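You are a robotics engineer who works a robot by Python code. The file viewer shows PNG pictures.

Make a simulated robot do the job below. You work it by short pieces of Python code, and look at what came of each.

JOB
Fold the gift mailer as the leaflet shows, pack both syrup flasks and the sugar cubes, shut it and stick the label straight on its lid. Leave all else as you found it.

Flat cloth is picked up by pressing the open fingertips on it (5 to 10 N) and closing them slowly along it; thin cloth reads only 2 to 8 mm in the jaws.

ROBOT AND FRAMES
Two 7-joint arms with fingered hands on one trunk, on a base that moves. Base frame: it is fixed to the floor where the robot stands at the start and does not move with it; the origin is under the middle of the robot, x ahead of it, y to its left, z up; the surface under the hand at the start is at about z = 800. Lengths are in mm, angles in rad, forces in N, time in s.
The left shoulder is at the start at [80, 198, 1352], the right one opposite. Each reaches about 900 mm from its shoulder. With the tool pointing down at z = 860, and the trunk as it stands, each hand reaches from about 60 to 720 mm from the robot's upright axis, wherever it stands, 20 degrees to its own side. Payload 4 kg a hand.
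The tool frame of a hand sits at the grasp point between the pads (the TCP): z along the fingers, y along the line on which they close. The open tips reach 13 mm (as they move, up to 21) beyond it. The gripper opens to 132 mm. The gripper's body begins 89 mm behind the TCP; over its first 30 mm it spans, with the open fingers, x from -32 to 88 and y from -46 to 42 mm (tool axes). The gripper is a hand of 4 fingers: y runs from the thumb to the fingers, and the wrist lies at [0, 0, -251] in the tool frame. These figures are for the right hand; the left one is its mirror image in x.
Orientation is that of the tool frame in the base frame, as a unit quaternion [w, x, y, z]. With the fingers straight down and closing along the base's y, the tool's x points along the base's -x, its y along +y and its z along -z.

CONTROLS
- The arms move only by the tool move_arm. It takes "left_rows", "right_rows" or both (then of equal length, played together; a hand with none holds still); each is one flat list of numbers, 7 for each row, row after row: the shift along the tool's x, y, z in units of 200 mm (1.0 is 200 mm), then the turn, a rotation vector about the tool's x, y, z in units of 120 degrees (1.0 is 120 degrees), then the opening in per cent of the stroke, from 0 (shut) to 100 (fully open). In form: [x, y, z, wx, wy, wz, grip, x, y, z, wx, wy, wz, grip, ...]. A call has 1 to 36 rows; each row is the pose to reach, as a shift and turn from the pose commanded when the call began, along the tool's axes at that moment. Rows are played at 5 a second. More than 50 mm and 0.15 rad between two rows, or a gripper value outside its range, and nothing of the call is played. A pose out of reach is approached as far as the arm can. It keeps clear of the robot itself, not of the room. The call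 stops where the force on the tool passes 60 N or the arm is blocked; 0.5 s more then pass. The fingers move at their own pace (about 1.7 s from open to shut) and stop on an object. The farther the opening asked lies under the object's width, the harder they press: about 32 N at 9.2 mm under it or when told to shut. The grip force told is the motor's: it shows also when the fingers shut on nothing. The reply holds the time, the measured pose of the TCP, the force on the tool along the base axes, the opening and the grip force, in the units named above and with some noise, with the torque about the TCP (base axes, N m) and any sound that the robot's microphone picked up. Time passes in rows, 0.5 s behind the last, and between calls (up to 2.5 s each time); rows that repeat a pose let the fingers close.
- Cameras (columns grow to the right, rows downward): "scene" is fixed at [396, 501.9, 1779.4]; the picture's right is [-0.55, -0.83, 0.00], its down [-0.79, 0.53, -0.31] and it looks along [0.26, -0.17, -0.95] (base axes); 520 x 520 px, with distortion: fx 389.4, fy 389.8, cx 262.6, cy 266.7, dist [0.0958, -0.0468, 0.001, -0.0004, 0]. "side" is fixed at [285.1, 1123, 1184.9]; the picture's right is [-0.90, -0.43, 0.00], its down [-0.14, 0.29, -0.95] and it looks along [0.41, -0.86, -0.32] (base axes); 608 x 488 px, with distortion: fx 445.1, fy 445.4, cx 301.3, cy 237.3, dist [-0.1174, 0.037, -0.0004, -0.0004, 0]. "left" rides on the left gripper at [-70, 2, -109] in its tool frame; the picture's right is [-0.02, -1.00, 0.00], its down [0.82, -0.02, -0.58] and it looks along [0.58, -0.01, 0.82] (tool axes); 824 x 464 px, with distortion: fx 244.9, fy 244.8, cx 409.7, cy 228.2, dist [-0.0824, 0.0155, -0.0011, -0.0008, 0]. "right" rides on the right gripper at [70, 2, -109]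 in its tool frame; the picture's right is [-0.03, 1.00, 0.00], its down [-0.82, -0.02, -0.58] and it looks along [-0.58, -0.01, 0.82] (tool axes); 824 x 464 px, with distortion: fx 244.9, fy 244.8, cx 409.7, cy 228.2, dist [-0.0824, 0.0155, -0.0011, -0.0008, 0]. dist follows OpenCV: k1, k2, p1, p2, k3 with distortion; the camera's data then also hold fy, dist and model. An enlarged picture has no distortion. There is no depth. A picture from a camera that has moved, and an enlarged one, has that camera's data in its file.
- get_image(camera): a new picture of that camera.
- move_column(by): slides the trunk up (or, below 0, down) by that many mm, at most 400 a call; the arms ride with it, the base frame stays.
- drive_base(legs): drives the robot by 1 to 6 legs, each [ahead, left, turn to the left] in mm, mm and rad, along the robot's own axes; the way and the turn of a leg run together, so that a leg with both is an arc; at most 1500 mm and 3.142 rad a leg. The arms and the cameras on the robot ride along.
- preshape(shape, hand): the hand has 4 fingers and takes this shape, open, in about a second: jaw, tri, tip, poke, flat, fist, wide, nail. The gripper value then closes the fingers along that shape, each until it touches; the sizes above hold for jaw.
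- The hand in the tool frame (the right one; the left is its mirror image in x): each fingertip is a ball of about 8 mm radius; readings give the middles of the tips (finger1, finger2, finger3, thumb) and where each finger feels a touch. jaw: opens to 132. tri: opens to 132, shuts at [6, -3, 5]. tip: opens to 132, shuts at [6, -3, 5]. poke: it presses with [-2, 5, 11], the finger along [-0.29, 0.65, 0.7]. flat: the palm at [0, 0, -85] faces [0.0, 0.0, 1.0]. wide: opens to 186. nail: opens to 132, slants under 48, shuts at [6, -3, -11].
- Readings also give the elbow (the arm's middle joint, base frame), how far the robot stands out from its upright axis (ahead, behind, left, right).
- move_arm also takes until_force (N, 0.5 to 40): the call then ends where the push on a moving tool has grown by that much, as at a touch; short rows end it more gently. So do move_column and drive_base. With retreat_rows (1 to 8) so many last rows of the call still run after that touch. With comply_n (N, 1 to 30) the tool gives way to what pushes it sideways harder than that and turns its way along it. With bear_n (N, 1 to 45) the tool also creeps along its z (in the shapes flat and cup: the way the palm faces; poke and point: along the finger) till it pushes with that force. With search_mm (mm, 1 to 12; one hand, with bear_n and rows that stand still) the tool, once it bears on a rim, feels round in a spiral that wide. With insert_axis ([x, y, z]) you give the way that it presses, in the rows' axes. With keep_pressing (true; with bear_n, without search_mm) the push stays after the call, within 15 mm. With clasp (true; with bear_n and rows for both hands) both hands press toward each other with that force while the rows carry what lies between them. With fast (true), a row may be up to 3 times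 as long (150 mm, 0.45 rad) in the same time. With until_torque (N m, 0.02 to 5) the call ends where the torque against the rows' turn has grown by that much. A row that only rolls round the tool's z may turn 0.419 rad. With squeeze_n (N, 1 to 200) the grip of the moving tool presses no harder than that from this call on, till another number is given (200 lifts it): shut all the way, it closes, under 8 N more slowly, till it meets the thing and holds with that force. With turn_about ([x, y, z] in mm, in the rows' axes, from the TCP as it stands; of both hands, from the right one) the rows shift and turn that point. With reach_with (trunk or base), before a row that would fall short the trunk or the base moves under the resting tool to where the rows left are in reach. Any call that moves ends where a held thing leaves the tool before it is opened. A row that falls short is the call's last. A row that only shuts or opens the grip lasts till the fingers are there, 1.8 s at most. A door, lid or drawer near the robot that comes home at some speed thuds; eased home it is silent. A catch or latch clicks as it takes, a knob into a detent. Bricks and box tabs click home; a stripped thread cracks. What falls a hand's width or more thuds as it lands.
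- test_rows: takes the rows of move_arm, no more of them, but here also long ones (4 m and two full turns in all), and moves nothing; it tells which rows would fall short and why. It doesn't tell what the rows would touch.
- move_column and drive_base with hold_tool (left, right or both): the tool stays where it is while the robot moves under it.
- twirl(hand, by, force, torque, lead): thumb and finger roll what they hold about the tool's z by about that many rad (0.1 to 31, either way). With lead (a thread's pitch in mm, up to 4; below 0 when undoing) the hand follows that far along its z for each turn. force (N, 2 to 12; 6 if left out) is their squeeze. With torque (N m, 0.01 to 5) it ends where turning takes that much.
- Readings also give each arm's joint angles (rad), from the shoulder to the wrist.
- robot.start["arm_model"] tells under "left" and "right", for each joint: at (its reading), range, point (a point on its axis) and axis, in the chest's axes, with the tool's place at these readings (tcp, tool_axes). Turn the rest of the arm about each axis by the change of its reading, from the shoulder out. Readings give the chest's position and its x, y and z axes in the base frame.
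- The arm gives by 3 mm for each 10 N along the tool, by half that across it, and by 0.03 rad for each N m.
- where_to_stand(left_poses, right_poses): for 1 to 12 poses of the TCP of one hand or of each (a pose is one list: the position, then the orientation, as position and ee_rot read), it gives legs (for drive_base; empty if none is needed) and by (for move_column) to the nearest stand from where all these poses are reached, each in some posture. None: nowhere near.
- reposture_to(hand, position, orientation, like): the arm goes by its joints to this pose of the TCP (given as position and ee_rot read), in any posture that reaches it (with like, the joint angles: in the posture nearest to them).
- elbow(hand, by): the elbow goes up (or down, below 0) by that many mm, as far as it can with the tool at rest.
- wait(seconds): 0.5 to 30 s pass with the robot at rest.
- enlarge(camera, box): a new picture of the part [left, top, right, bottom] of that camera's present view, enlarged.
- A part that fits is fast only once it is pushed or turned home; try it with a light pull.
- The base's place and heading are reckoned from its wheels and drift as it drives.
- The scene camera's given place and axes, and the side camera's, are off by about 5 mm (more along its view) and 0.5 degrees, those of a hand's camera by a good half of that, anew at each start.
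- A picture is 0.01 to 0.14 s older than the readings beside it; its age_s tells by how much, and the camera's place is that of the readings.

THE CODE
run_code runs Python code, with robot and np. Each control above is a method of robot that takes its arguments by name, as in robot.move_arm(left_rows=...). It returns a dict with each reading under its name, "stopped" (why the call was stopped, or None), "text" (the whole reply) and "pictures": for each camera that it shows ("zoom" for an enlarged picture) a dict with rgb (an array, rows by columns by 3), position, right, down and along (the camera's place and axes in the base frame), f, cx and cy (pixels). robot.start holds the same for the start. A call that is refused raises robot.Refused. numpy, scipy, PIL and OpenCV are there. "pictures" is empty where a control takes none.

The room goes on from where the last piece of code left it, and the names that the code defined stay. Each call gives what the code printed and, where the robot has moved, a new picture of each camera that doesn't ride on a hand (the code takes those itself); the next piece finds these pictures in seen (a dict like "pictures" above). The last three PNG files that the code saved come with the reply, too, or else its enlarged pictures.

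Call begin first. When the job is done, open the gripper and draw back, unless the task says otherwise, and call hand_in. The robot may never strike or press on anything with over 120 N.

Request:
begin()

```text
The code runs in /workdir/runs/start0.
time_s: 0.0
left_position: [361.0, 284.2, 897.6]
left_ee_rot: [0.0, 0.0, 1.0, 0.001]
left_contact_force: [-0.4, 0.4, -0.4]
left_torque: [-0.02, -0.01, 0.02]
left_width: 131.9
left_grip_force: 0.1
left_shape: jaw
left_fingertips: [[-17.0, 73.9, 4.8], [18.5, 74.6, 5.3], [17.8, -73.6, 5.2], [-18.4, -74.2, 4.7]]
left_joint angles: [0.298, -0.702, 1.119, 1.487, 0.942, -2.447, 2.215]
left_elbow: [73.5, 193.5, 1083.1]
right_position: [386.3, -42.2, 926.5]
right_ee_rot: [0.001, 0.0, 1.0, 0.0]
right_contact_force: [0.3, -0.3, 0.6]
right_torque: [0.0, -0.04, 0.01]
right_width: 132.1
right_grip_force: 0.2
right_shape: jaw
right_fingertips: [[16.9, 73.6, 4.9], [-18.2, 74.5, 4.4], [-17.8, -74.3, 5.5], [18.5, -73.7, 5.2]]
right_joint angles: [-0.468, -0.426, 1.002, 1.452, 1.96, 2.737, 0.857]
right_elbow: [127.9, -176.6, 1080.0]
trunk travel left (down, up): [-761.0, 79.0]
robot x, y, heading: [-1.2, -1.6, 0.002]
stands out: [456.0, 275.0, 368.0, 304.0]
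chest position: [1.2, 1.8, 1351.5]
chest axes: [[1.0, 0.0, -0.0011], [0.0, 1.0, -0.0004], [0.0011, 0.0004, 1.0]]
at 0 s; pictures: scene, side
```

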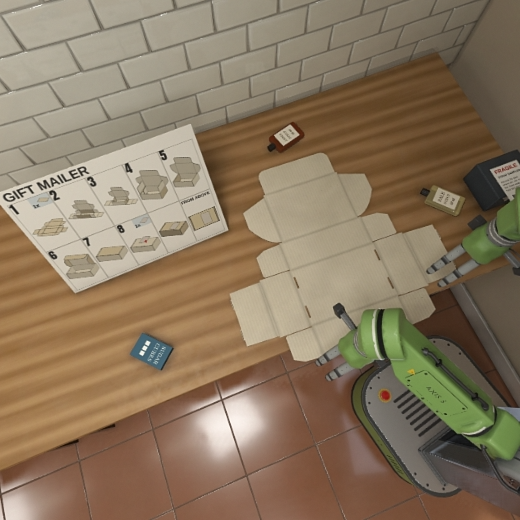

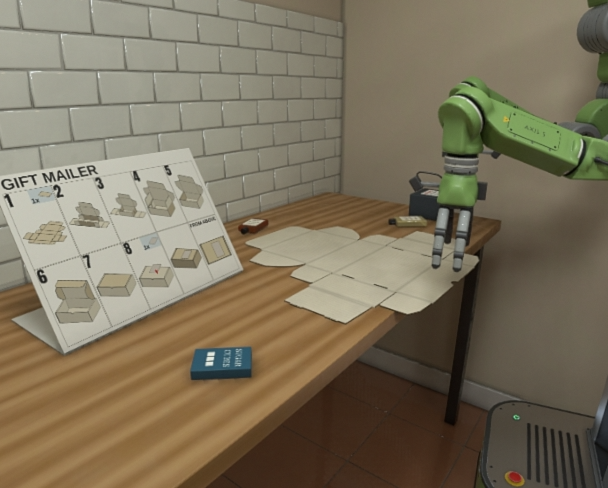

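```python
from PIL import Image
import time
print(robot.start.keys())
print(robot.start['arm_model'])
def save(p,name):
    Image.fromarray(p['rgb']).save(name)
r=robot.enlarge(camera='side',box=[0,140,130,270]); save(r['pictures']['zoom'],'a.png'); print(r['pictures']['zoom']['rgb'].shape)
r=robot.enlarge(camera='side',box=[100,140,230,270]); save(r['pictures']['zoom'],'b.png')
r=robot.enlarge(camera='scene',box=[0,115,240,305]); save(r['pictures']['zoom'],'c.png')
print(r['text'])
```

```text
dict_keys(['stopped', 'text', 'time_s', 'left_position', 'left_ee_rot', 'left_contact_force', 'left_torque', 'left_width', 'left_grip_force', 'left_shape', 'left_fingertips', 'left_joint angles', 'left_elbow', 'right_position', 'right_ee_rot', 'right_contact_force', 'right_torque', 'right_width', 'right_grip_force', 'right_shape', 'right_fingertips', 'right_joint angles', 'right_elbow', 'trunk travel left (down, up)', 'robot x, y, heading', 'stands out', 'chest position', 'chest axes', 'pictures', 'arm_model'])
{'left': {'at': [0.29828, -0.70197, 1.11876, 1.48685, 0.94318, -2.44678, 2.2157], 'range': [[-1.8675, 1.8675], [-1.15192, 2.16421], [-0.45379, 1.65806], [0.03491, 2.56563], [-2.86234, 2.86234], [-2.86234, 2.86234], [-3.00197, 3.00197]], 'point': [[78.4, 196.9, 100.4], [78.5, 196.9, 0.3], [-25.0, 165.1, -128.1], [71.6, 194.9, -266.9], [171.1, 225.4, -268.9], [358.4, 283.1, -200.9], [358.6, 283.2, -270.9]], 'axis': [[-0.0011, -0.0004, 1.0], [0.2939, -0.9558, -0.0001], [0.2939, -0.9558, -0.0001], [0.2939, -0.9558, -0.0001], [-0.903, -0.2777, -0.328], [-0.5218, -0.6926, 0.498], [-0.0018, -0.0017, 1.0]], 'slides': [False, False, False, False, False, False, False], 'tcp': [358.9, 283.5, -452.2], 'tool_axes': [[-1.0, 0.0006, -0.0018], [0.0006, 1.0, 0.0017], [0.0018, 0.0017, -1.0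]]}, 'right': {'at': [-0.4681, -0.42638, 1.00112, 1.45142, 1.96035, 2.73703, 0.85765], 'range': [[-1.8675, 1.8675], [-1.15192, 2.16421], [-0.45379, 1.65806], [0.03491, 2.56563], [-2.86234, 2.86234], [-2.86234, 2.86234], [-3.00197, 3.00197]], 'point': [[78.4, -198.2, 100.2], [78.5, -198.1, 0.1], [16.7, -229.4, -152.8], [125.3, -174.5, -274.1], [217.6, -127.8, -263.4], [383.8, -43.8, -171.9], [384.0, -43.7, -241.9]], 'axis': [[0.0011, 0.0004, -1.0], [0.4512, -0.8924, 0.0001], [0.4512, -0.8924, 0.0001], [0.4512, -0.8924, 0.0001], [0.801, 0.405, 0.4409], [0.5675, 0.6553, -0.4985], [0.0015, 0.0012, -1.0]], 'slides': [False, False, False, False, False, False, False], 'tcp': [384.2, -43.5, -423.2], 'tool_axes': [[-1.0, 0.0003, -0.0015], [0.0003, 1.0, 0.0012], [0.0015, 0.0012, -1.0]]}}
(486, 608, 3)
2.24 times; it has an f, cx and cy of its own
at 0 s; pictures: a.png, b.png, c.png
```

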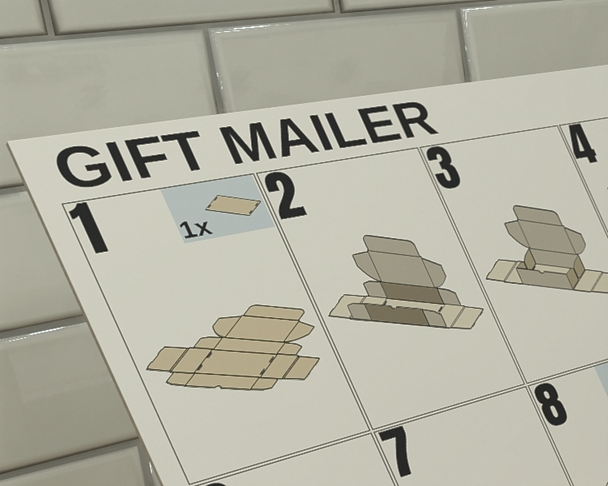

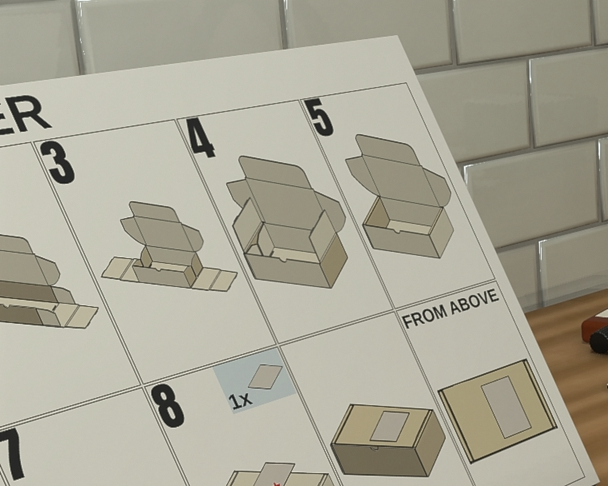

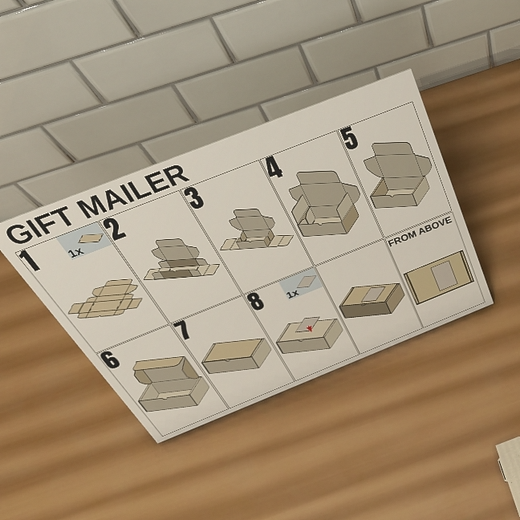

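```python
def zoom(cam,cx,cy,h):
    w=h*(608/488) if cam=='side' else (h if cam=='scene' else h*824/464)
    r=robot.enlarge(camera=cam,box=[cx-w/2,cy-h/2,cx+w/2,cy+h/2])
    return r['pictures']['zoom']
def tile(ims,ncol):
    h=max(i.shape[0] for i in ims); w=max(i.shape[1] for i in ims)
    nr=(len(ims)+ncol-1)//ncol
    out=np.zeros((h*nr,w*ncol,3),np.uint8)
    for k,i in enumerate(ims):
        out[(k//ncol)*h:(k//ncol)*h+i.shape[0],(k%ncol)*w:(k%ncol)*w+i.shape[1]]=i
    return out
cs=[(46,232),(89,214),(127,205),(160,198),(191,191),(77,301),(117,285),(156,274),(186,258),(216,250)]
ims=[zoom('side',x,y,50)['rgb'] for x,y in cs]
Image.fromarray(tile(ims[:4],2)).save('a.png')
Image.fromarray(tile(ims[4:8],2)).save('b.png')
Image.fromarray(tile(ims[8:]+[zoom('scene',204,216,45)['rgb'],zoom('scene',146,236,50)['rgb']],2)).save('c.png')
```

```text
at 0 s; pictures: a.png, b.png, c.png
```

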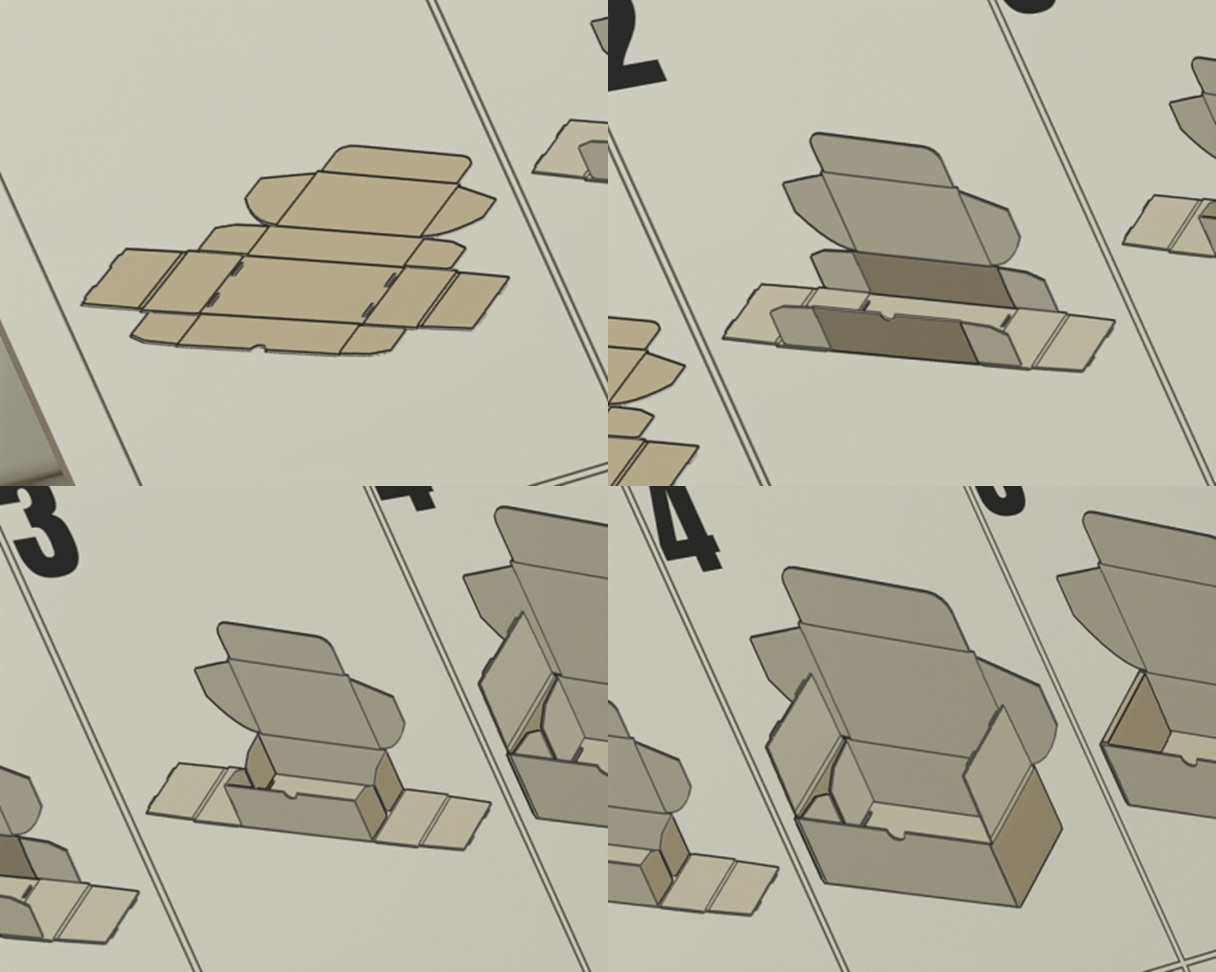

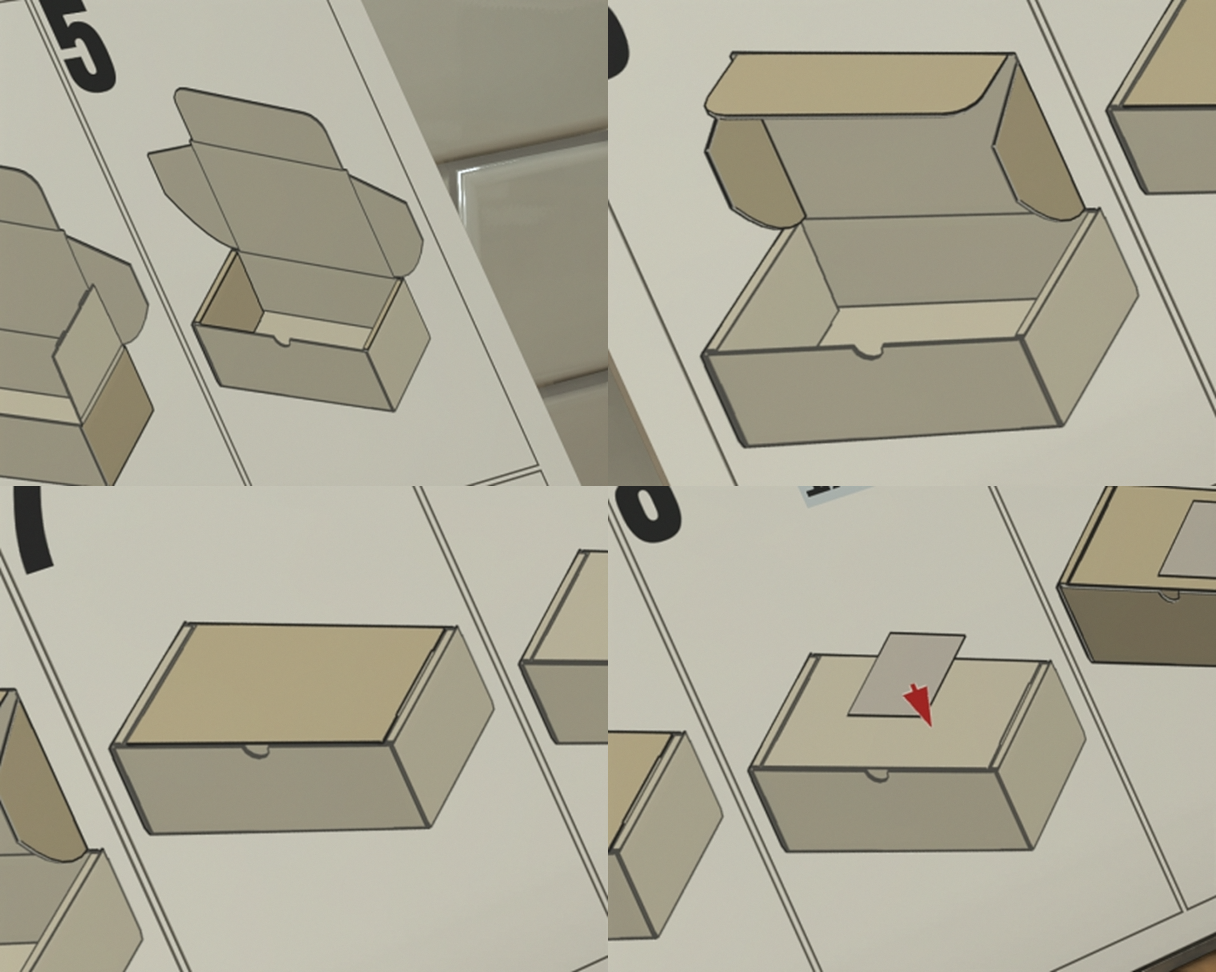

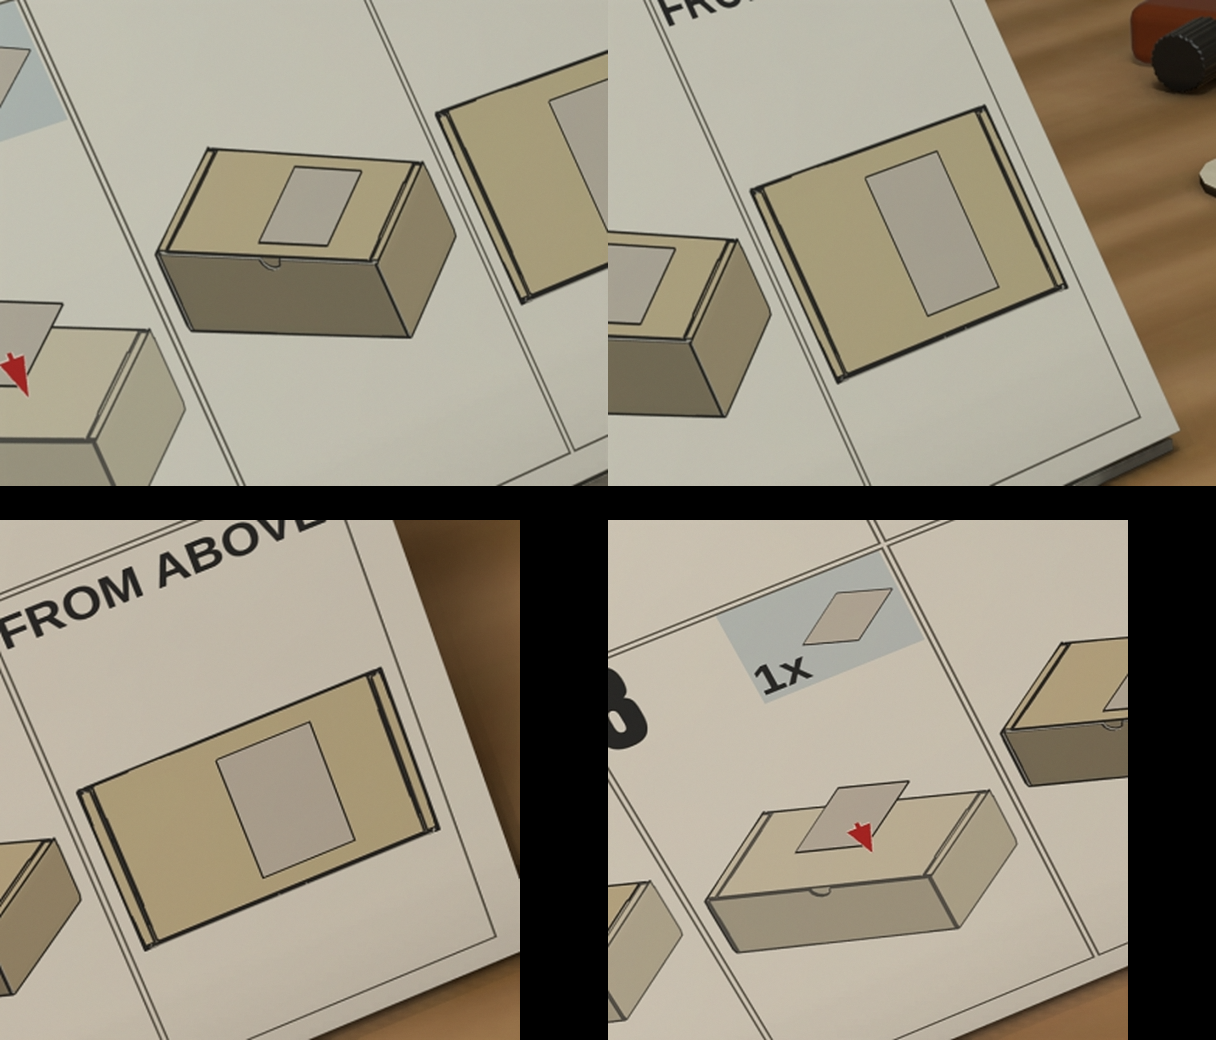

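```python
zb=zoom('scene',345,255,240); save(zb,'a.png')
z1=zoom('scene',475,185,90); z2=zoom('side',430,205,70); z3=zoom('scene',285,137,60); z4=zoom('scene',152,350,60)
Image.fromarray(tile([z1['rgb'],z2['rgb'],z3['rgb'],z4['rgb']],2)).save('b.png')
L=robot.get_image(camera='left')['pictures']['left']; R=robot.get_image(camera='right')['pictures']['right']
Image.fromarray(tile([L['rgb'],R['rgb']],1)).save('c.png')
print({k:v for k,v in L.items() if k!='rgb'})
print({k:v for k,v in zb.items() if k!='rgb'})
print({k:v for k,v in robot.start['pictures']['scene'].items() if k!='rgb'})
```

```text
{'position': array([ 430.9,  285.8, 1006. ]), 'right': array([ 2.270e-02, -9.997e-01, -4.000e-04]), 'down': array([-0.8154, -0.0188,  0.5785]), 'along': array([-0.5784, -0.0128, -0.8157]), 'f': 244.9, 'cx': 409.7, 'cy': 228.2, 'fy': 244.8, 'dist': array([-0.0824,  0.0155, -0.0011, -0.0008,  0.    ]), 'model': 'radial', 'age_s': 0.017}
{'position': array([ 396. ,  501.9, 1779.4]), 'right': array([-0.5534, -0.8329,  0.    ]), 'down': array([-0.7926,  0.5266, -0.3073]), 'along': array([ 0.2559, -0.17  , -0.9516]), 'f': 852.5, 'cx': 84.0, 'cy': 285.2, 'age_s': 0.055}
{'position': array([ 396. ,  501.9, 1779.4]), 'right': array([-0.5534, -0.8329,  0.    ]), 'down': array([-0.7926,  0.5266, -0.3073]), 'along': array([ 0.2559, -0.17  , -0.9516]), 'f': 389.4, 'cx': 262.6, 'cy': 266.7, 'fy': 389.8, 'dist': array([ 0.0958, -0.0468,  0.001 , -0.0004,  0.    ]), 'model': 'radial', 'age_s': 0.055}
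at 0 s; pictures: a.png, b.png, c.png
```

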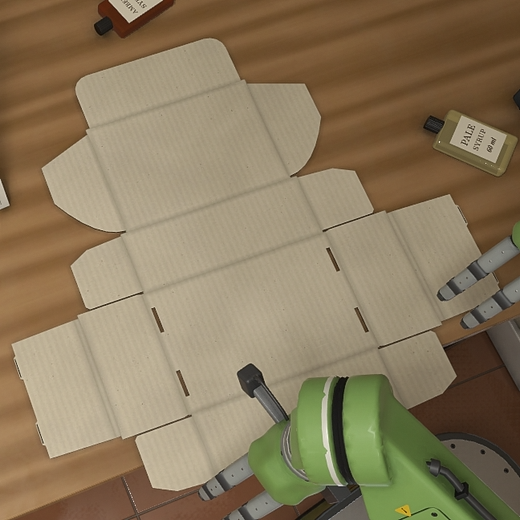

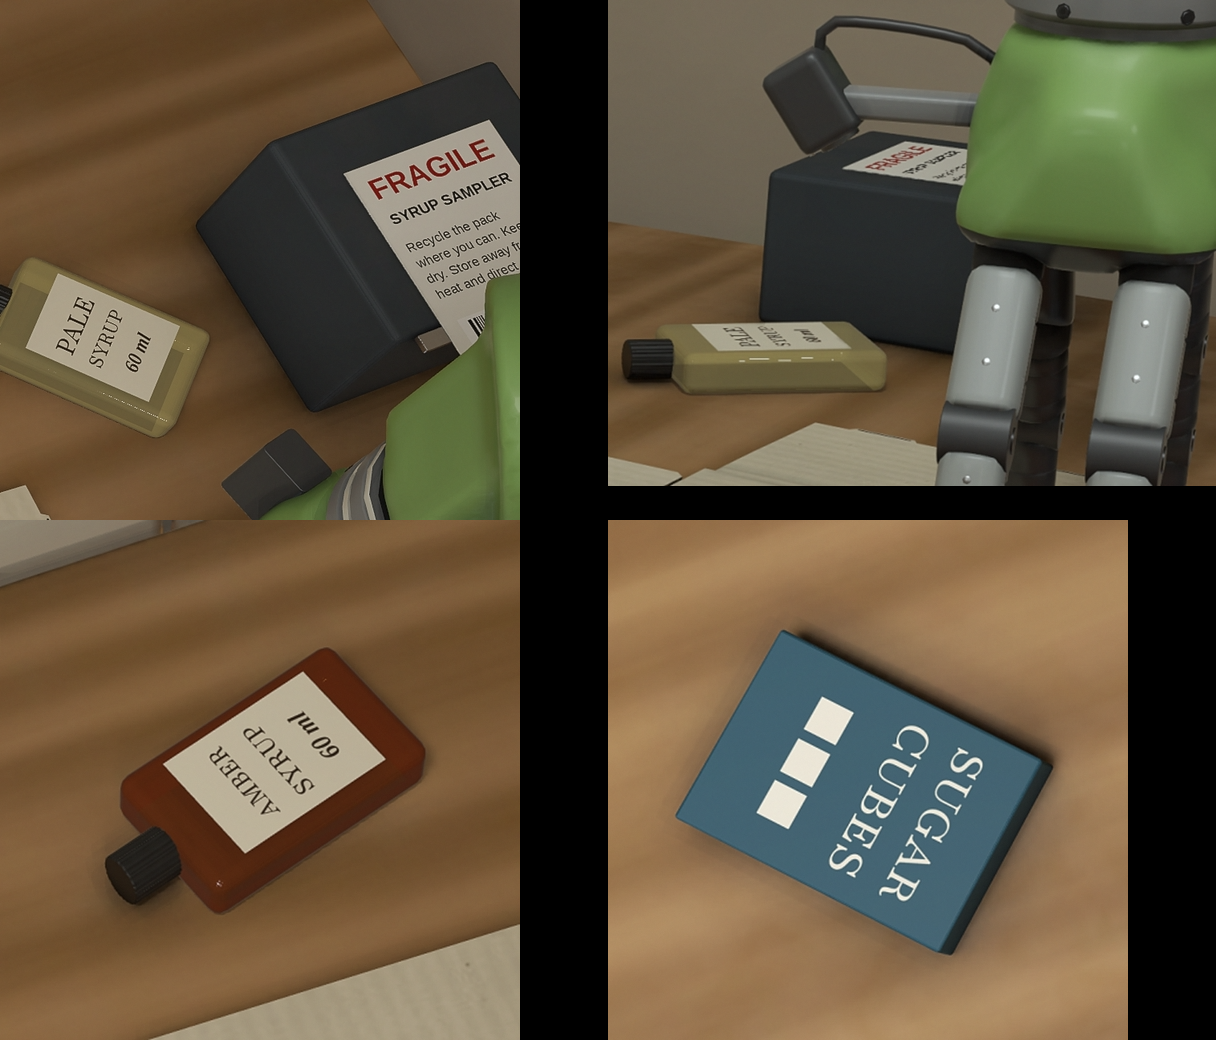

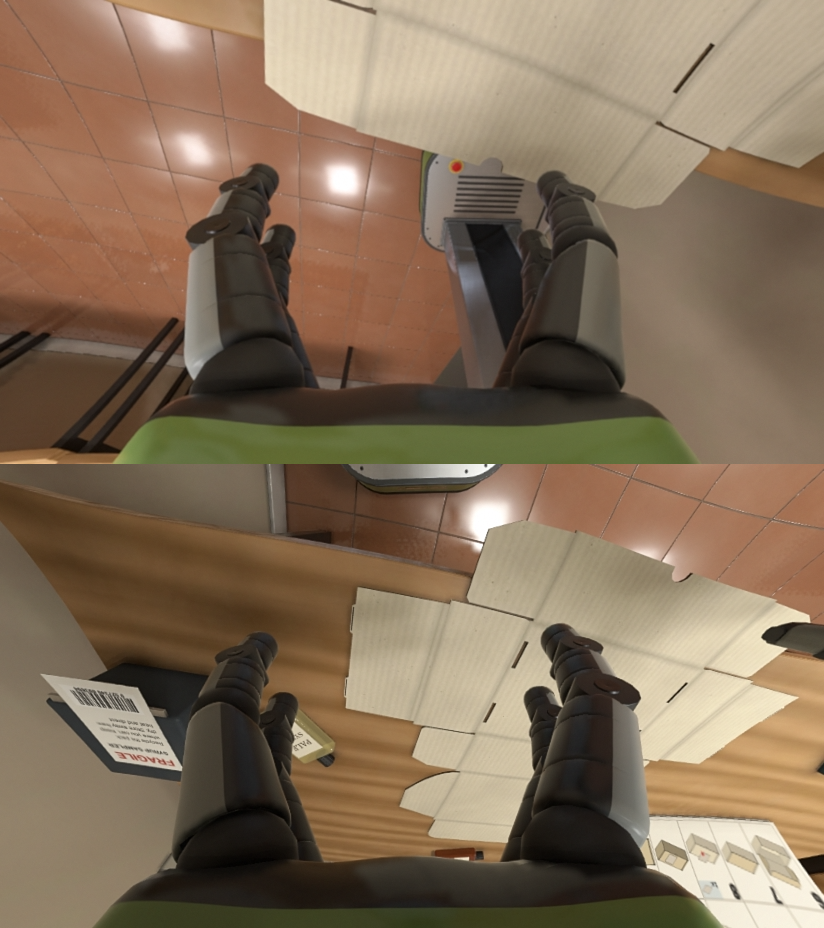

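```python
import cv2
from scipy.spatial.transform import Rotation as Rot, Slerp
np.set_printoptions(precision=2,suppress=True,linewidth=160)
def axes(p):
    M=np.array([p['right'],p['down'],p['along']],float)
    U,_,Vt=np.linalg.svd(M); return U@Vt
def Kd(p):
    K=np.array([[p['f'],0,p['cx']],[0,p.get('fy',p['f']),p['cy']],[0,0,1.]])
    d=np.array(p.get('dist',np.zeros(5)),float)
    return K,d
def proj(p,X):
    X=np.asarray(X,float); sh=X.shape[:-1]
    c=(X.reshape(-1,3)-np.array(p['position']))@axes(p).T
    K,d=Kd(p)
    z=np.where(c[:,2]>1e-3,c[:,2],np.nan)
    x=c[:,0]/z;y=c[:,1]/z;r2=x*x+y*y
    k=1+d[0]*r2+d[1]*r2*r2+d[4]*r2**3
    xd=x*k+2*d[2]*x*y+d[3]*(r2+2*x*x); yd=y*k+d[2]*(r2+2*y*y)+2*d[3]*x*y
    return np.stack([K[0,0]*xd+K[0,2],K[1,1]*yd+K[1,2]],-1).reshape(*sh,2)
def ray(p,uv):
    K,d=Kd(p)
    n=cv2.undistortPointsIter(np.array(uv,float).reshape(1,1,2),K,d,None,None,(cv2.TERM_CRITERIA_COUNT|cv2.TERM_CRITERIA_EPS,100,1e-9)).ravel()
    v=axes(p).T@np.array([n[0],n[1],1.]); return np.array(p['position'],float),v/np.linalg.norm(v)
def onz(p,uv,z):
    o,v=ray(p,uv); return o+v*(z-o[2])/v[2]
def tri(obs):
    A=np.zeros((3,3));b=np.zeros(3);rs=[ray(p,uv) for p,uv in obs]
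    for o,v in rs:
        M=np.eye(3)-np.outer(v,v);A+=M;b+=M@o
    X=np.linalg.solve(A,b)
    return X,[float(np.linalg.norm(np.cross(X-o,v))) for o,v in rs]
def ortho(pics,z,x0,x1,y0,y1,s=1.5,T=None,grid=50):
    # image: up=+x, left=+y
    xs=np.arange(x1,x0,-1/s); ys=np.arange(y1,y0,-1/s)
    X,Y=np.meshgrid(xs,ys,indexing='ij'); P=np.stack([X,Y,np.full_like(X,z)],-1)
    if T is not None: P=P@T[0].T+T[1]
    out=np.zeros(X.shape+(3,),np.uint8)
    for p in pics:
        uv=np.nan_to_num(proj(p,P),nan=-10).astype(np.float32); h,w=p['rgb'].shape[:2]
        m=(uv[...,0]>=0)&(uv[...,0]<w-1)&(uv[...,1]>=0)&(uv[...,1]<h-1)
        im=cv2.remap(p['rgb'],uv[...,0],uv[...,1],cv2.INTER_CUBIC); out[m]=im[m]
    out=np.ascontiguousarray(out)
    if grid:
        ov=out.copy()
        for x in np.arange(np.ceil(x0/grid)*grid,x1,grid):
            r=int(round((x1-x)*s)); cv2.line(ov,(0,r),(out.shape[1],r),(0,0,255),1); cv2.putText(out,str(int(x)),(2,r-2),0,0.4,(255,255,0),1);cv2.putText(ov,str(int(x)),(2,r-2),0,0.4,(255,255,0),1)
        for y in np.arange(np.ceil(y0/grid)*grid,y1,grid):
            c=int(round((y1-y)*s)); cv2.line(ov,(c,0),(c,out.shape[0]),(0,0,255),1); cv2.putText(out,str(int(y)),(c+2,12),0,0.4,(255,255,0),1);cv2.putText(ov,str(int(y)),(c+2,12),0,0.4,(255,255,0),1)
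        out=cv2.addWeighted(out,0.75,ov,0.25,0)
    return out
zs=[zoom('scene',x,y,130) for x in (285,400) for y in (205,315)]
Image.fromarray(ortho([robot.start['pictures']['scene']]+zs,803,280,880,-200,500,1.6)).save('a.png')
zz=zoom('side',365,272,200); save(zz,'b.png')
```

```text
at 0 s; pictures: a.png, b.png
```

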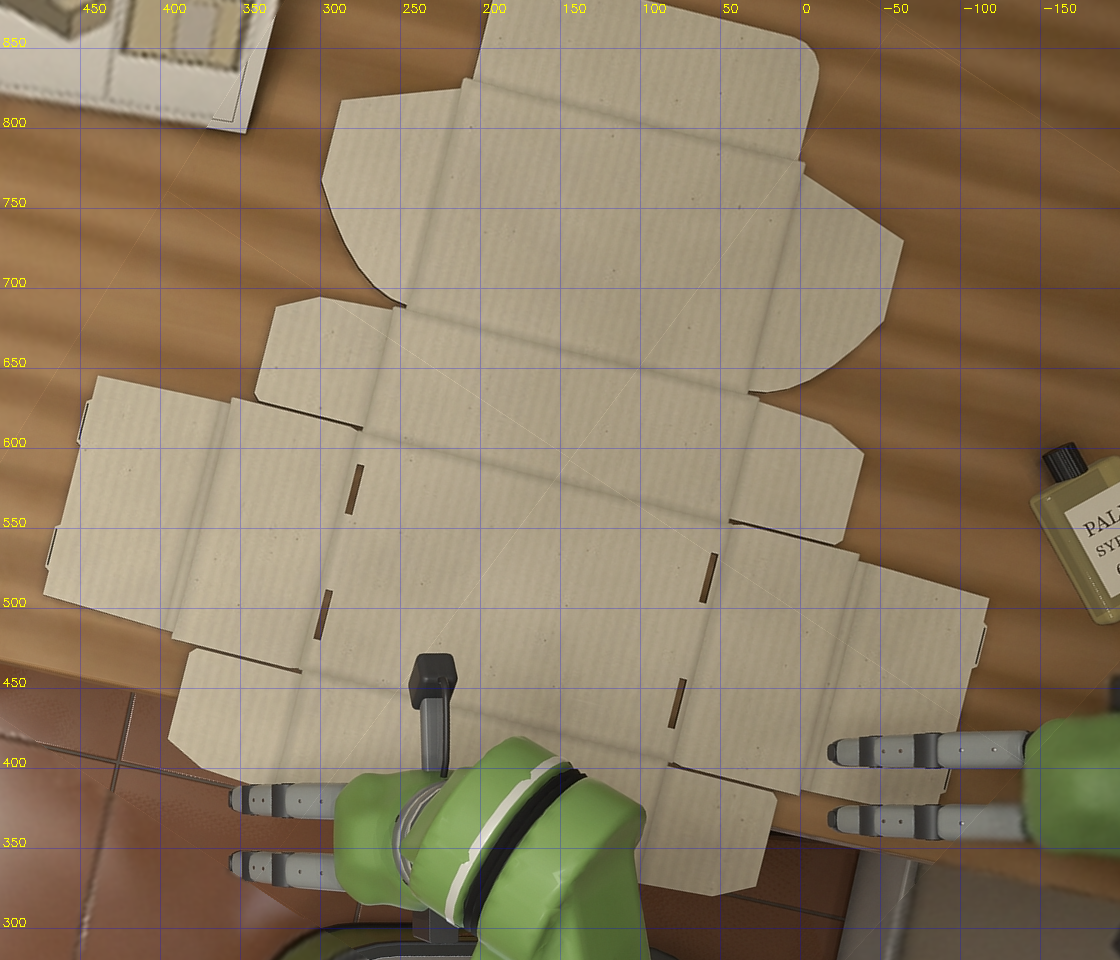

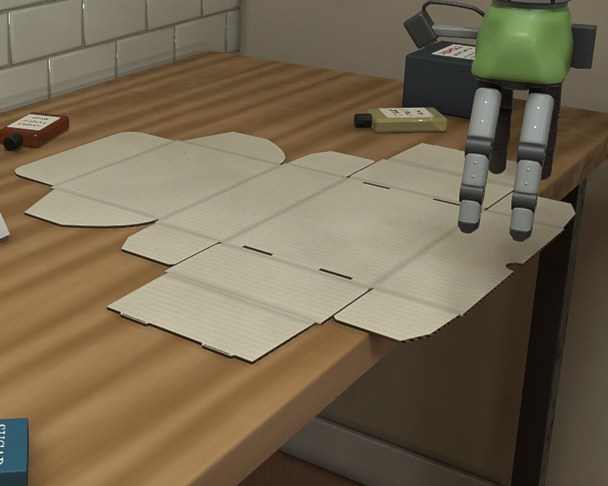

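```python
def q2R(q): return Rot.from_quat([q[1],q[2],q[3],q[0]])
def R2q(R):
    q=R.as_quat(); return [float(q[3]),float(q[0]),float(q[1]),float(q[2])]
S={'last':robot.start}
CMD={h:[np.array(robot.start[h+'_position'],float),q2R(robot.start[h+'_ee_rot']),100.] for h in('left','right')}
LOG=[]
def meas(h,r=None):
    r=r or S['last']; return np.array(r[h+'_position'],float),q2R(r[h+'_ee_rot'])
def sync(h):
    p,R=meas(h); CMD[h][0]=p; CMD[h][1]=R
def upd(r):
    S['last']=r; return r
def interp(start,wps,step,ang,gstep=100):
    out=[];p0,R0,g0=start
    for w in wps:
        p=p0 if w[0] is None else np.array(w[0],float); R=R0 if (len(w)<2 or w[1] is None) else w[1]; g=g0 if (len(w)<3 or w[2] is None) else w[2]
        n=int(max(1,np.ceil(np.linalg.norm(p-p0)/step-1e-6),np.ceil((R0.inv()*R).magnitude()/ang-1e-6),np.ceil(abs(g-g0)/gstep-1e-6)))
        rv=(R0.inv()*R).as_rotvec()
        for k in range(1,n+1):
            t=k/n; out.append((p0+(p-p0)*t,R0*Rot.from_rotvec(rv*t),g0+(g-g0)*t))
        p0,R0,g0=p,R,g
    return out
def rows_of(h,ps):
    p0,R0,_=CMD[h]; rows=[]
    for p,R,g in ps:
        rows+=list(R0.inv().apply(p-p0)/200)+list((R0.inv()*R).as_rotvec()/np.radians(120))+[float(np.clip(g,0,100))]
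    return [float(x) for x in rows]
def move(L=None,R=None,step=30,ang=0.12,gstep=100,hold=0,quiet=False,**kw):
    ps={}
    if L is not None: ps['left']=interp(CMD['left'],L,step,ang,gstep)
    if R is not None: ps['right']=interp(CMD['right'],R,step,ang,gstep)
    n=max(len(v) for v in ps.values())+hold
    for h in ps: ps[h]=ps[h]+[ps[h][-1]]*(n-len(ps[h]))
    for i in range(0,n,36):
        a={h+'_rows':rows_of(h,ps[h][i:i+36]) for h in ps}
        r=upd(robot.move_arm(**a,**kw))
        for h in ps:
            e=ps[h][i:i+36][-1]; CMD[h]=[e[0].copy(),e[1],e[2]]
            if r['stopped'] or any(k in kw for k in('bear_n','comply_n')): sync(h)
        extra=[l for l in r['text'].split('\n') if not any(l.startswith(k) for k in KNOWN)]
        if extra or r['stopped']: print('  >>',r['stopped'],'|',extra)
        if r['stopped']: break
    if not quiet:
        for h in ps: stat(h)
    return r
KNOWN=['time_s','left_position','left_ee_rot','left_contact_force','left_torque','left_width','left_grip_force','left_shape','left_fingertips','left_joint','left_elbow','right_position','right_ee_rot','right_contact_force','right_torque','right_width','right_grip_force','right_shape','right_fingertips','right_joint','right_elbow','trunk travel','robot x','stands out','chest ']
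WF={'R':Rot.identity(),'o':np.zeros(3)}
def stat(h):
    r=S['last'];p,R=meas(h); Wi=WF['R'].inv()
    print(h[0].upper(),'p',Wi.apply(p-WF['o']),'err',Wi.apply(p-CMD[h][0]),'aerr %.3f'%(R.inv()*CMD[h][1]).magnitude(),'F',Wi.apply(r[h+'_contact_force']),'w',r[h+'_width'],'gf',r[h+'_grip_force'],'q',np.array(r[h+'_joint angles']))
def fr(z,x=None,y=None):
    z=np.array(z,float);z/=np.linalg.norm(z)
    if x is not None:
        x=np.array(x,float);x-=z*(x@z);x/=np.linalg.norm(x);y=np.cross(z,x)
    else:
        y=np.array(y,float);y-=z*(y@z);y/=np.linalg.norm(y);x=np.cross(y,z)
    return Rot.from_matrix(np.array([x,y,z]).T)
def look(cam,X,size):
    p=robot.start['pictures'][cam] if cam in('scene','side') else robot.get_image(camera=cam)['pictures'][cam]
    uv=proj(p,X); d=(np.array(X)-p['position'])@np.array(p['along']); h=size*p['f']/d
    H,W=p['rgb'].shape[:2]; w=h*W/H
    if h>H: h=H;w=W
    cx=np.clip(uv[0],w/2,W-w/2); cy=np.clip(uv[1],h/2,H-h/2)
    return robot.enlarge(camera=cam,box=[float(cx-w/2),float(cy-h/2),float(cx+w/2),float(cy+h/2)])['pictures']['zoom']
def shape(h,s):
    r=upd(robot.preshape(shape=s,hand=h)); CMD[h][2]=100.; return r
r=move(L=[([340,400,1000],fr([0,0,-1],x=[0,1,0]))])
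print(r['text'])
ims=[];HS={}
def rec(name):
    z=look('side',CMD['left'][0]+[0,0,60],260); ims.append(z['rgb']); HS[name]=(z,S['last']); print(name,S['last']['left_width'],S['last']['left_fingertips'])
rec('jaw100')
move(L=[(None,None,30)],quiet=True);rec('jaw30')
move(L=[(None,None,0)],quiet=True);rec('jaw0')
shape('left','flat');rec('flat')
Image.fromarray(tile(ims,2)).save('a.png');ims=[]
shape('left','poke');rec('poke')
shape('left','nail');rec('nail100')
move(L=[(None,None,25)],quiet=True);rec('nail25')
move(L=[(None,None,0)],quiet=True);rec('nail0')
Image.fromarray(tile(ims,2)).save('b.png');ims=[]
```

```text
>> None | ["left joints allow a turn about the tool's z of: [3.491, 0.0]"]
L p [ 337.8  399.3 1001.1] err [-2.2 -0.7  1.1] aerr 0.003 F [ 0.8 -0.1 -0.9] w 131.9 gf 0.1 q [ 0.67 -0.67  1.46  1.28  1.32 -2.88  0.65]
time_s: 3.4
left_position: [337.8, 399.3, 1001.1]
left_ee_rot: [0.001, 0.708, 0.707, 0.001]
left_contact_force: [0.8, -0.1, -0.9]
left_torque: [0.0, 0.01, -0.01]
left_width: 131.9
left_grip_force: 0.1
left_shape: jaw
left_fingertips: [[-17.0, 73.9, 4.8], [18.5, 74.6, 5.3], [17.8, -73.6, 5.2], [-18.4, -74.2, 4.7]]
left_joint angles: [0.667, -0.667, 1.459, 1.276, 1.318, -2.88, 0.648]
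left_elbow: [110.8, 222.4, 1137.0]
right_position: [386.2, -42.3, 926.5]
right_ee_rot: [0.0, 0.0, 1.0, 0.0]
right_contact_force: [-0.1, 1.3, -0.1]
right_torque: [0.02, 0.02, 0.01]
right_width: 132.1
right_grip_force: 0.0
right_shape: jaw
right_fingertips: [[16.9, 73.6, 4.9], [-18.2, 74.5, 4.4], [-17.8, -74.3, 5.5], [18.5, -73.7, 5.2]]
right_joint angles: [-0.468, -0.384, 0.902, 1.503, 1.969, 2.726, 0.866]
right_elbow: [127.6, -173.9, 1080.8]
left joints allow a turn about the tool's z of: [3.491, 0.0]
trunk travel left (down, up): [-761.0, 79.0]
robot x, y, heading: [-1.2, -1.6, 0.002]
stands out: [447.0, 275.0, 461.0, 301.0]
chest position: [0.8, 1.2, 1363.4]
chest axes: [[1.0, 0.0, -0.001], [0.0, 1.0, -0.0006], [0.001, 0.0006, 1.0]]
jaw100 131.9 [[-17.0, 73.9, 4.8], [18.5, 74.6, 5.3], [17.8, -73.6, 5.2], [-18.4, -74.2, 4.7]]
  >> None | ['left_mean force: [0.1, -0.06, -0.12]', 'right_mean force: [0.03, 0.07, 0.01]', "left joints allow a turn about the tool's z of: [3.491, -0.175]"]
jaw30 40.0 [[-18.3, 27.0, 4.9], [17.5, 27.5, 5.4], [18.1, -27.4, 5.4], [-18.1, -27.7, 5.2]]
  >> None | ['left_mean force: [0.21, -0.1, -0.19]', 'right_mean force: [0.09, -0.03, -0.02]', "left joints allow a turn about the tool's z of: [3.491, -0.175]"]
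jaw0 0.1 [[-18.6, 4.9, 5.4], [17.6, 5.3, 6.0], [18.0, -5.4, 5.9], [-17.6, -5.9, 5.3]]
flat 0.1 [[-17.9, 29.0, 16.4], [17.9, 11.7, 14.6], [17.6, -11.5, 13.9], [-17.7, 19.5, 4.4]]
poke 0.1 [[-18.0, 10.1, -30.4], [17.8, 7.7, -29.9], [17.5, -8.2, -29.6], [-1.1, 2.0, 6.6]]
nail100 126.9 [[-17.3, 70.5, 6.8], [18.1, 69.1, 5.9], [18.5, -69.8, 6.5], [-17.0, -70.5, 5.7]]
  >> None | ['left_mean force: [0.03, -0.08, 0.0]', 'right_mean force: [-0.02, -0.05, -0.01]', "left joints allow a turn about the tool's z of: [3.491, -0.175]"]
nail25 29.6 [[-18.2, 22.5, -10.5], [18.1, 22.2, -11.1], [18.4, -22.1, -11.4], [-17.9, -24.7, -11.3]]
  >> None | ['left_mean force: [-0.24, -0.05, -0.09]', 'right_mean force: [-0.07, 0.14, -0.13]', "left joints allow a turn about the tool's z of: [3.491, -0.175]"]
nail0 0.0 [[-17.9, 2.9, -10.9], [17.5, 4.5, -10.6], [18.9, -4.9, -11.3], [-18.0, -6.2, -10.3]]
at 15 s; pictures: scene, side, a.png, b.png
```

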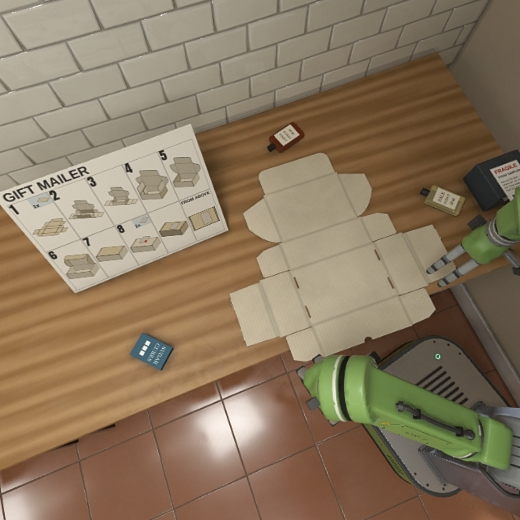

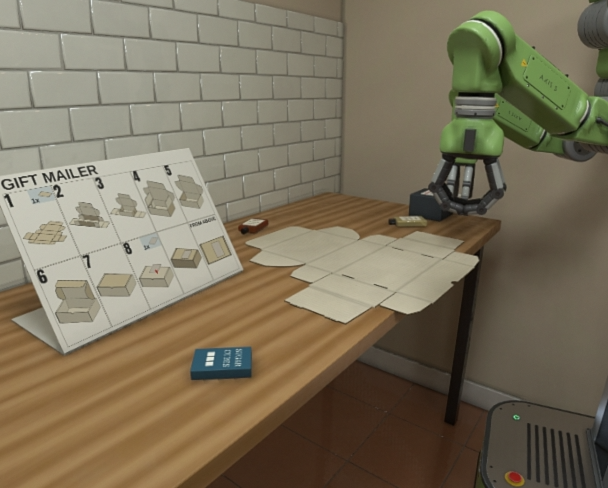

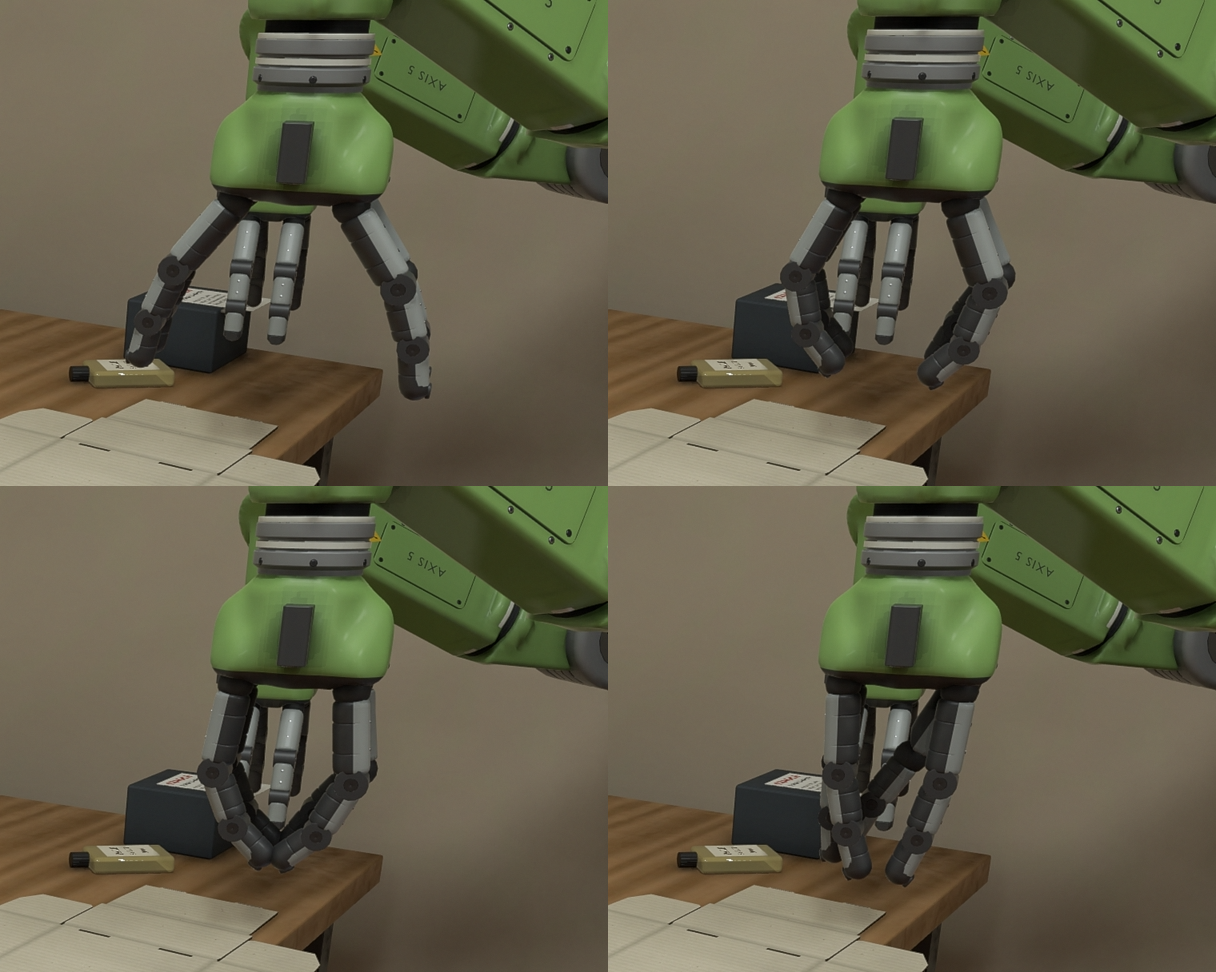

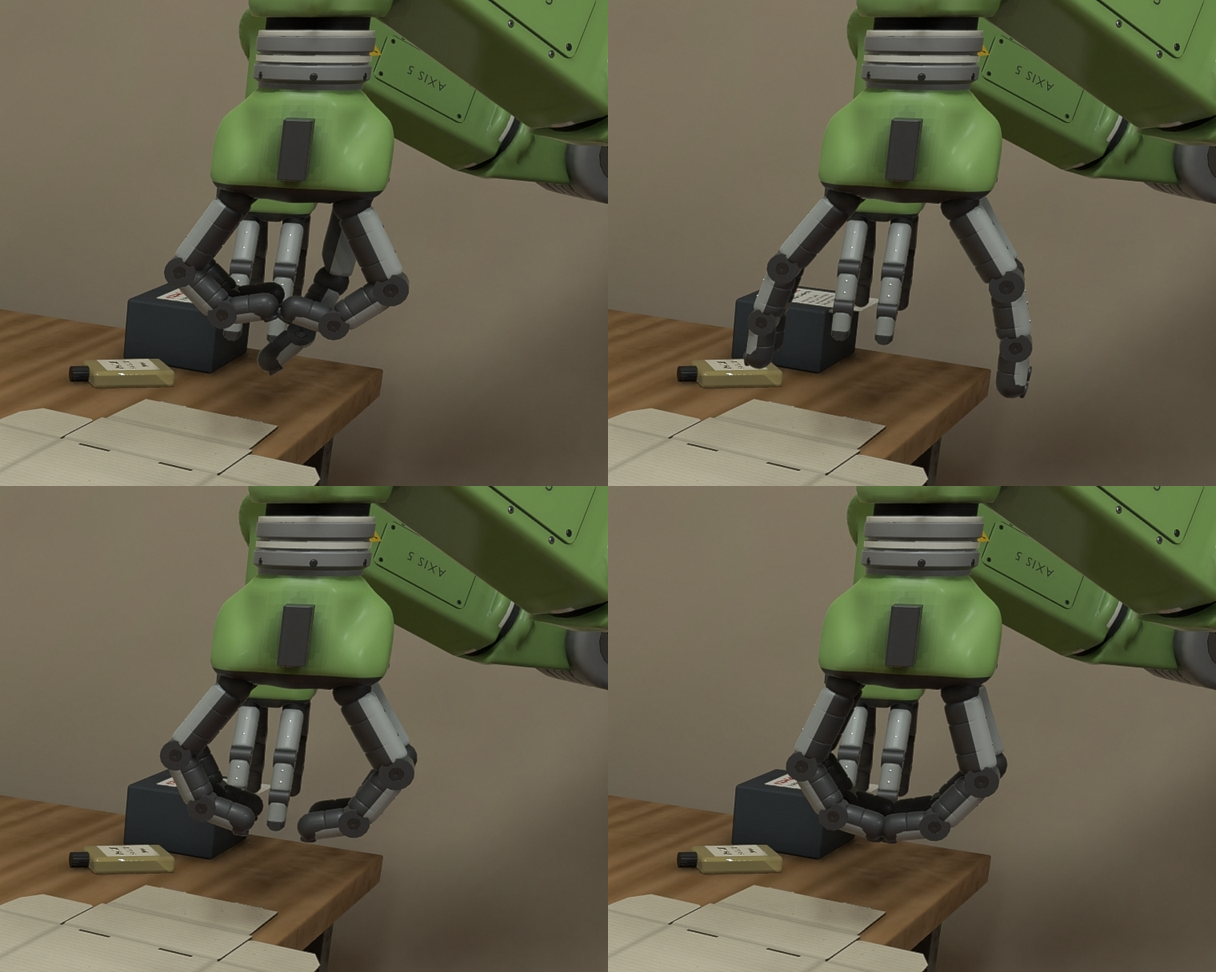

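```python
move(L=[(None,None,30)],quiet=True)
p,R=meas('left')
ims=[look('side',p+[0,0,10],80)['rgb']]
def toolview(z,r,h,xp,s=4):
    p,R=meas(h,r)
    ys=np.arange(-100,100,1/s);zs_=np.arange(-150,30,1/s)
    Z,Y=np.meshgrid(zs_,ys,indexing='ij');P=np.stack([np.full_like(Y,xp),Y,Z],-1)@R.as_matrix().T+p
    uv=proj(z,P).astype(np.float32); im=cv2.remap(z['rgb'],uv[...,0],uv[...,1],cv2.INTER_CUBIC)
    im=np.ascontiguousarray(im);ov=im.copy()
    for y in range(-100,100,20): c=int((y+100)*s);cv2.line(ov,(c,0),(c,im.shape[0]),(0,255,255),1);cv2.putText(im,str(y),(c+2,12),0,0.4,(255,255,0),1)
    for zz in range(-140,30,20): c=int((zz+150)*s);cv2.line(ov,(0,c),(im.shape[1],c),(0,255,255),1);cv2.putText(im,str(zz),(2,c-2),0,0.4,(255,255,0),1)
    return cv2.addWeighted(im,0.8,ov,0.2,0)
Image.fromarray(tile([toolview(*HS[k],'left',18,3) for k in('jaw100','jaw30','jaw0','flat','nail25','nail0')],2)).save('b.png')
L=robot.get_image(camera='left')['pictures']['left']
ims.append(look('left',p+R.apply([-18,0,-10]),70)['rgb'])
Image.fromarray(tile(ims,2)).save('a.png')
KNOWN+=['left_mean','right_mean','left joints allow','right joints allow']
```

```text
>> None | ['left_mean force: [0.17, -0.04, 0.22]', 'right_mean force: [0.18, -0.01, -0.04]', "left joints allow a turn about the tool's z of: [3.491, -0.175]"]
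at 16 s; pictures: scene, side, b.png, a.png
```

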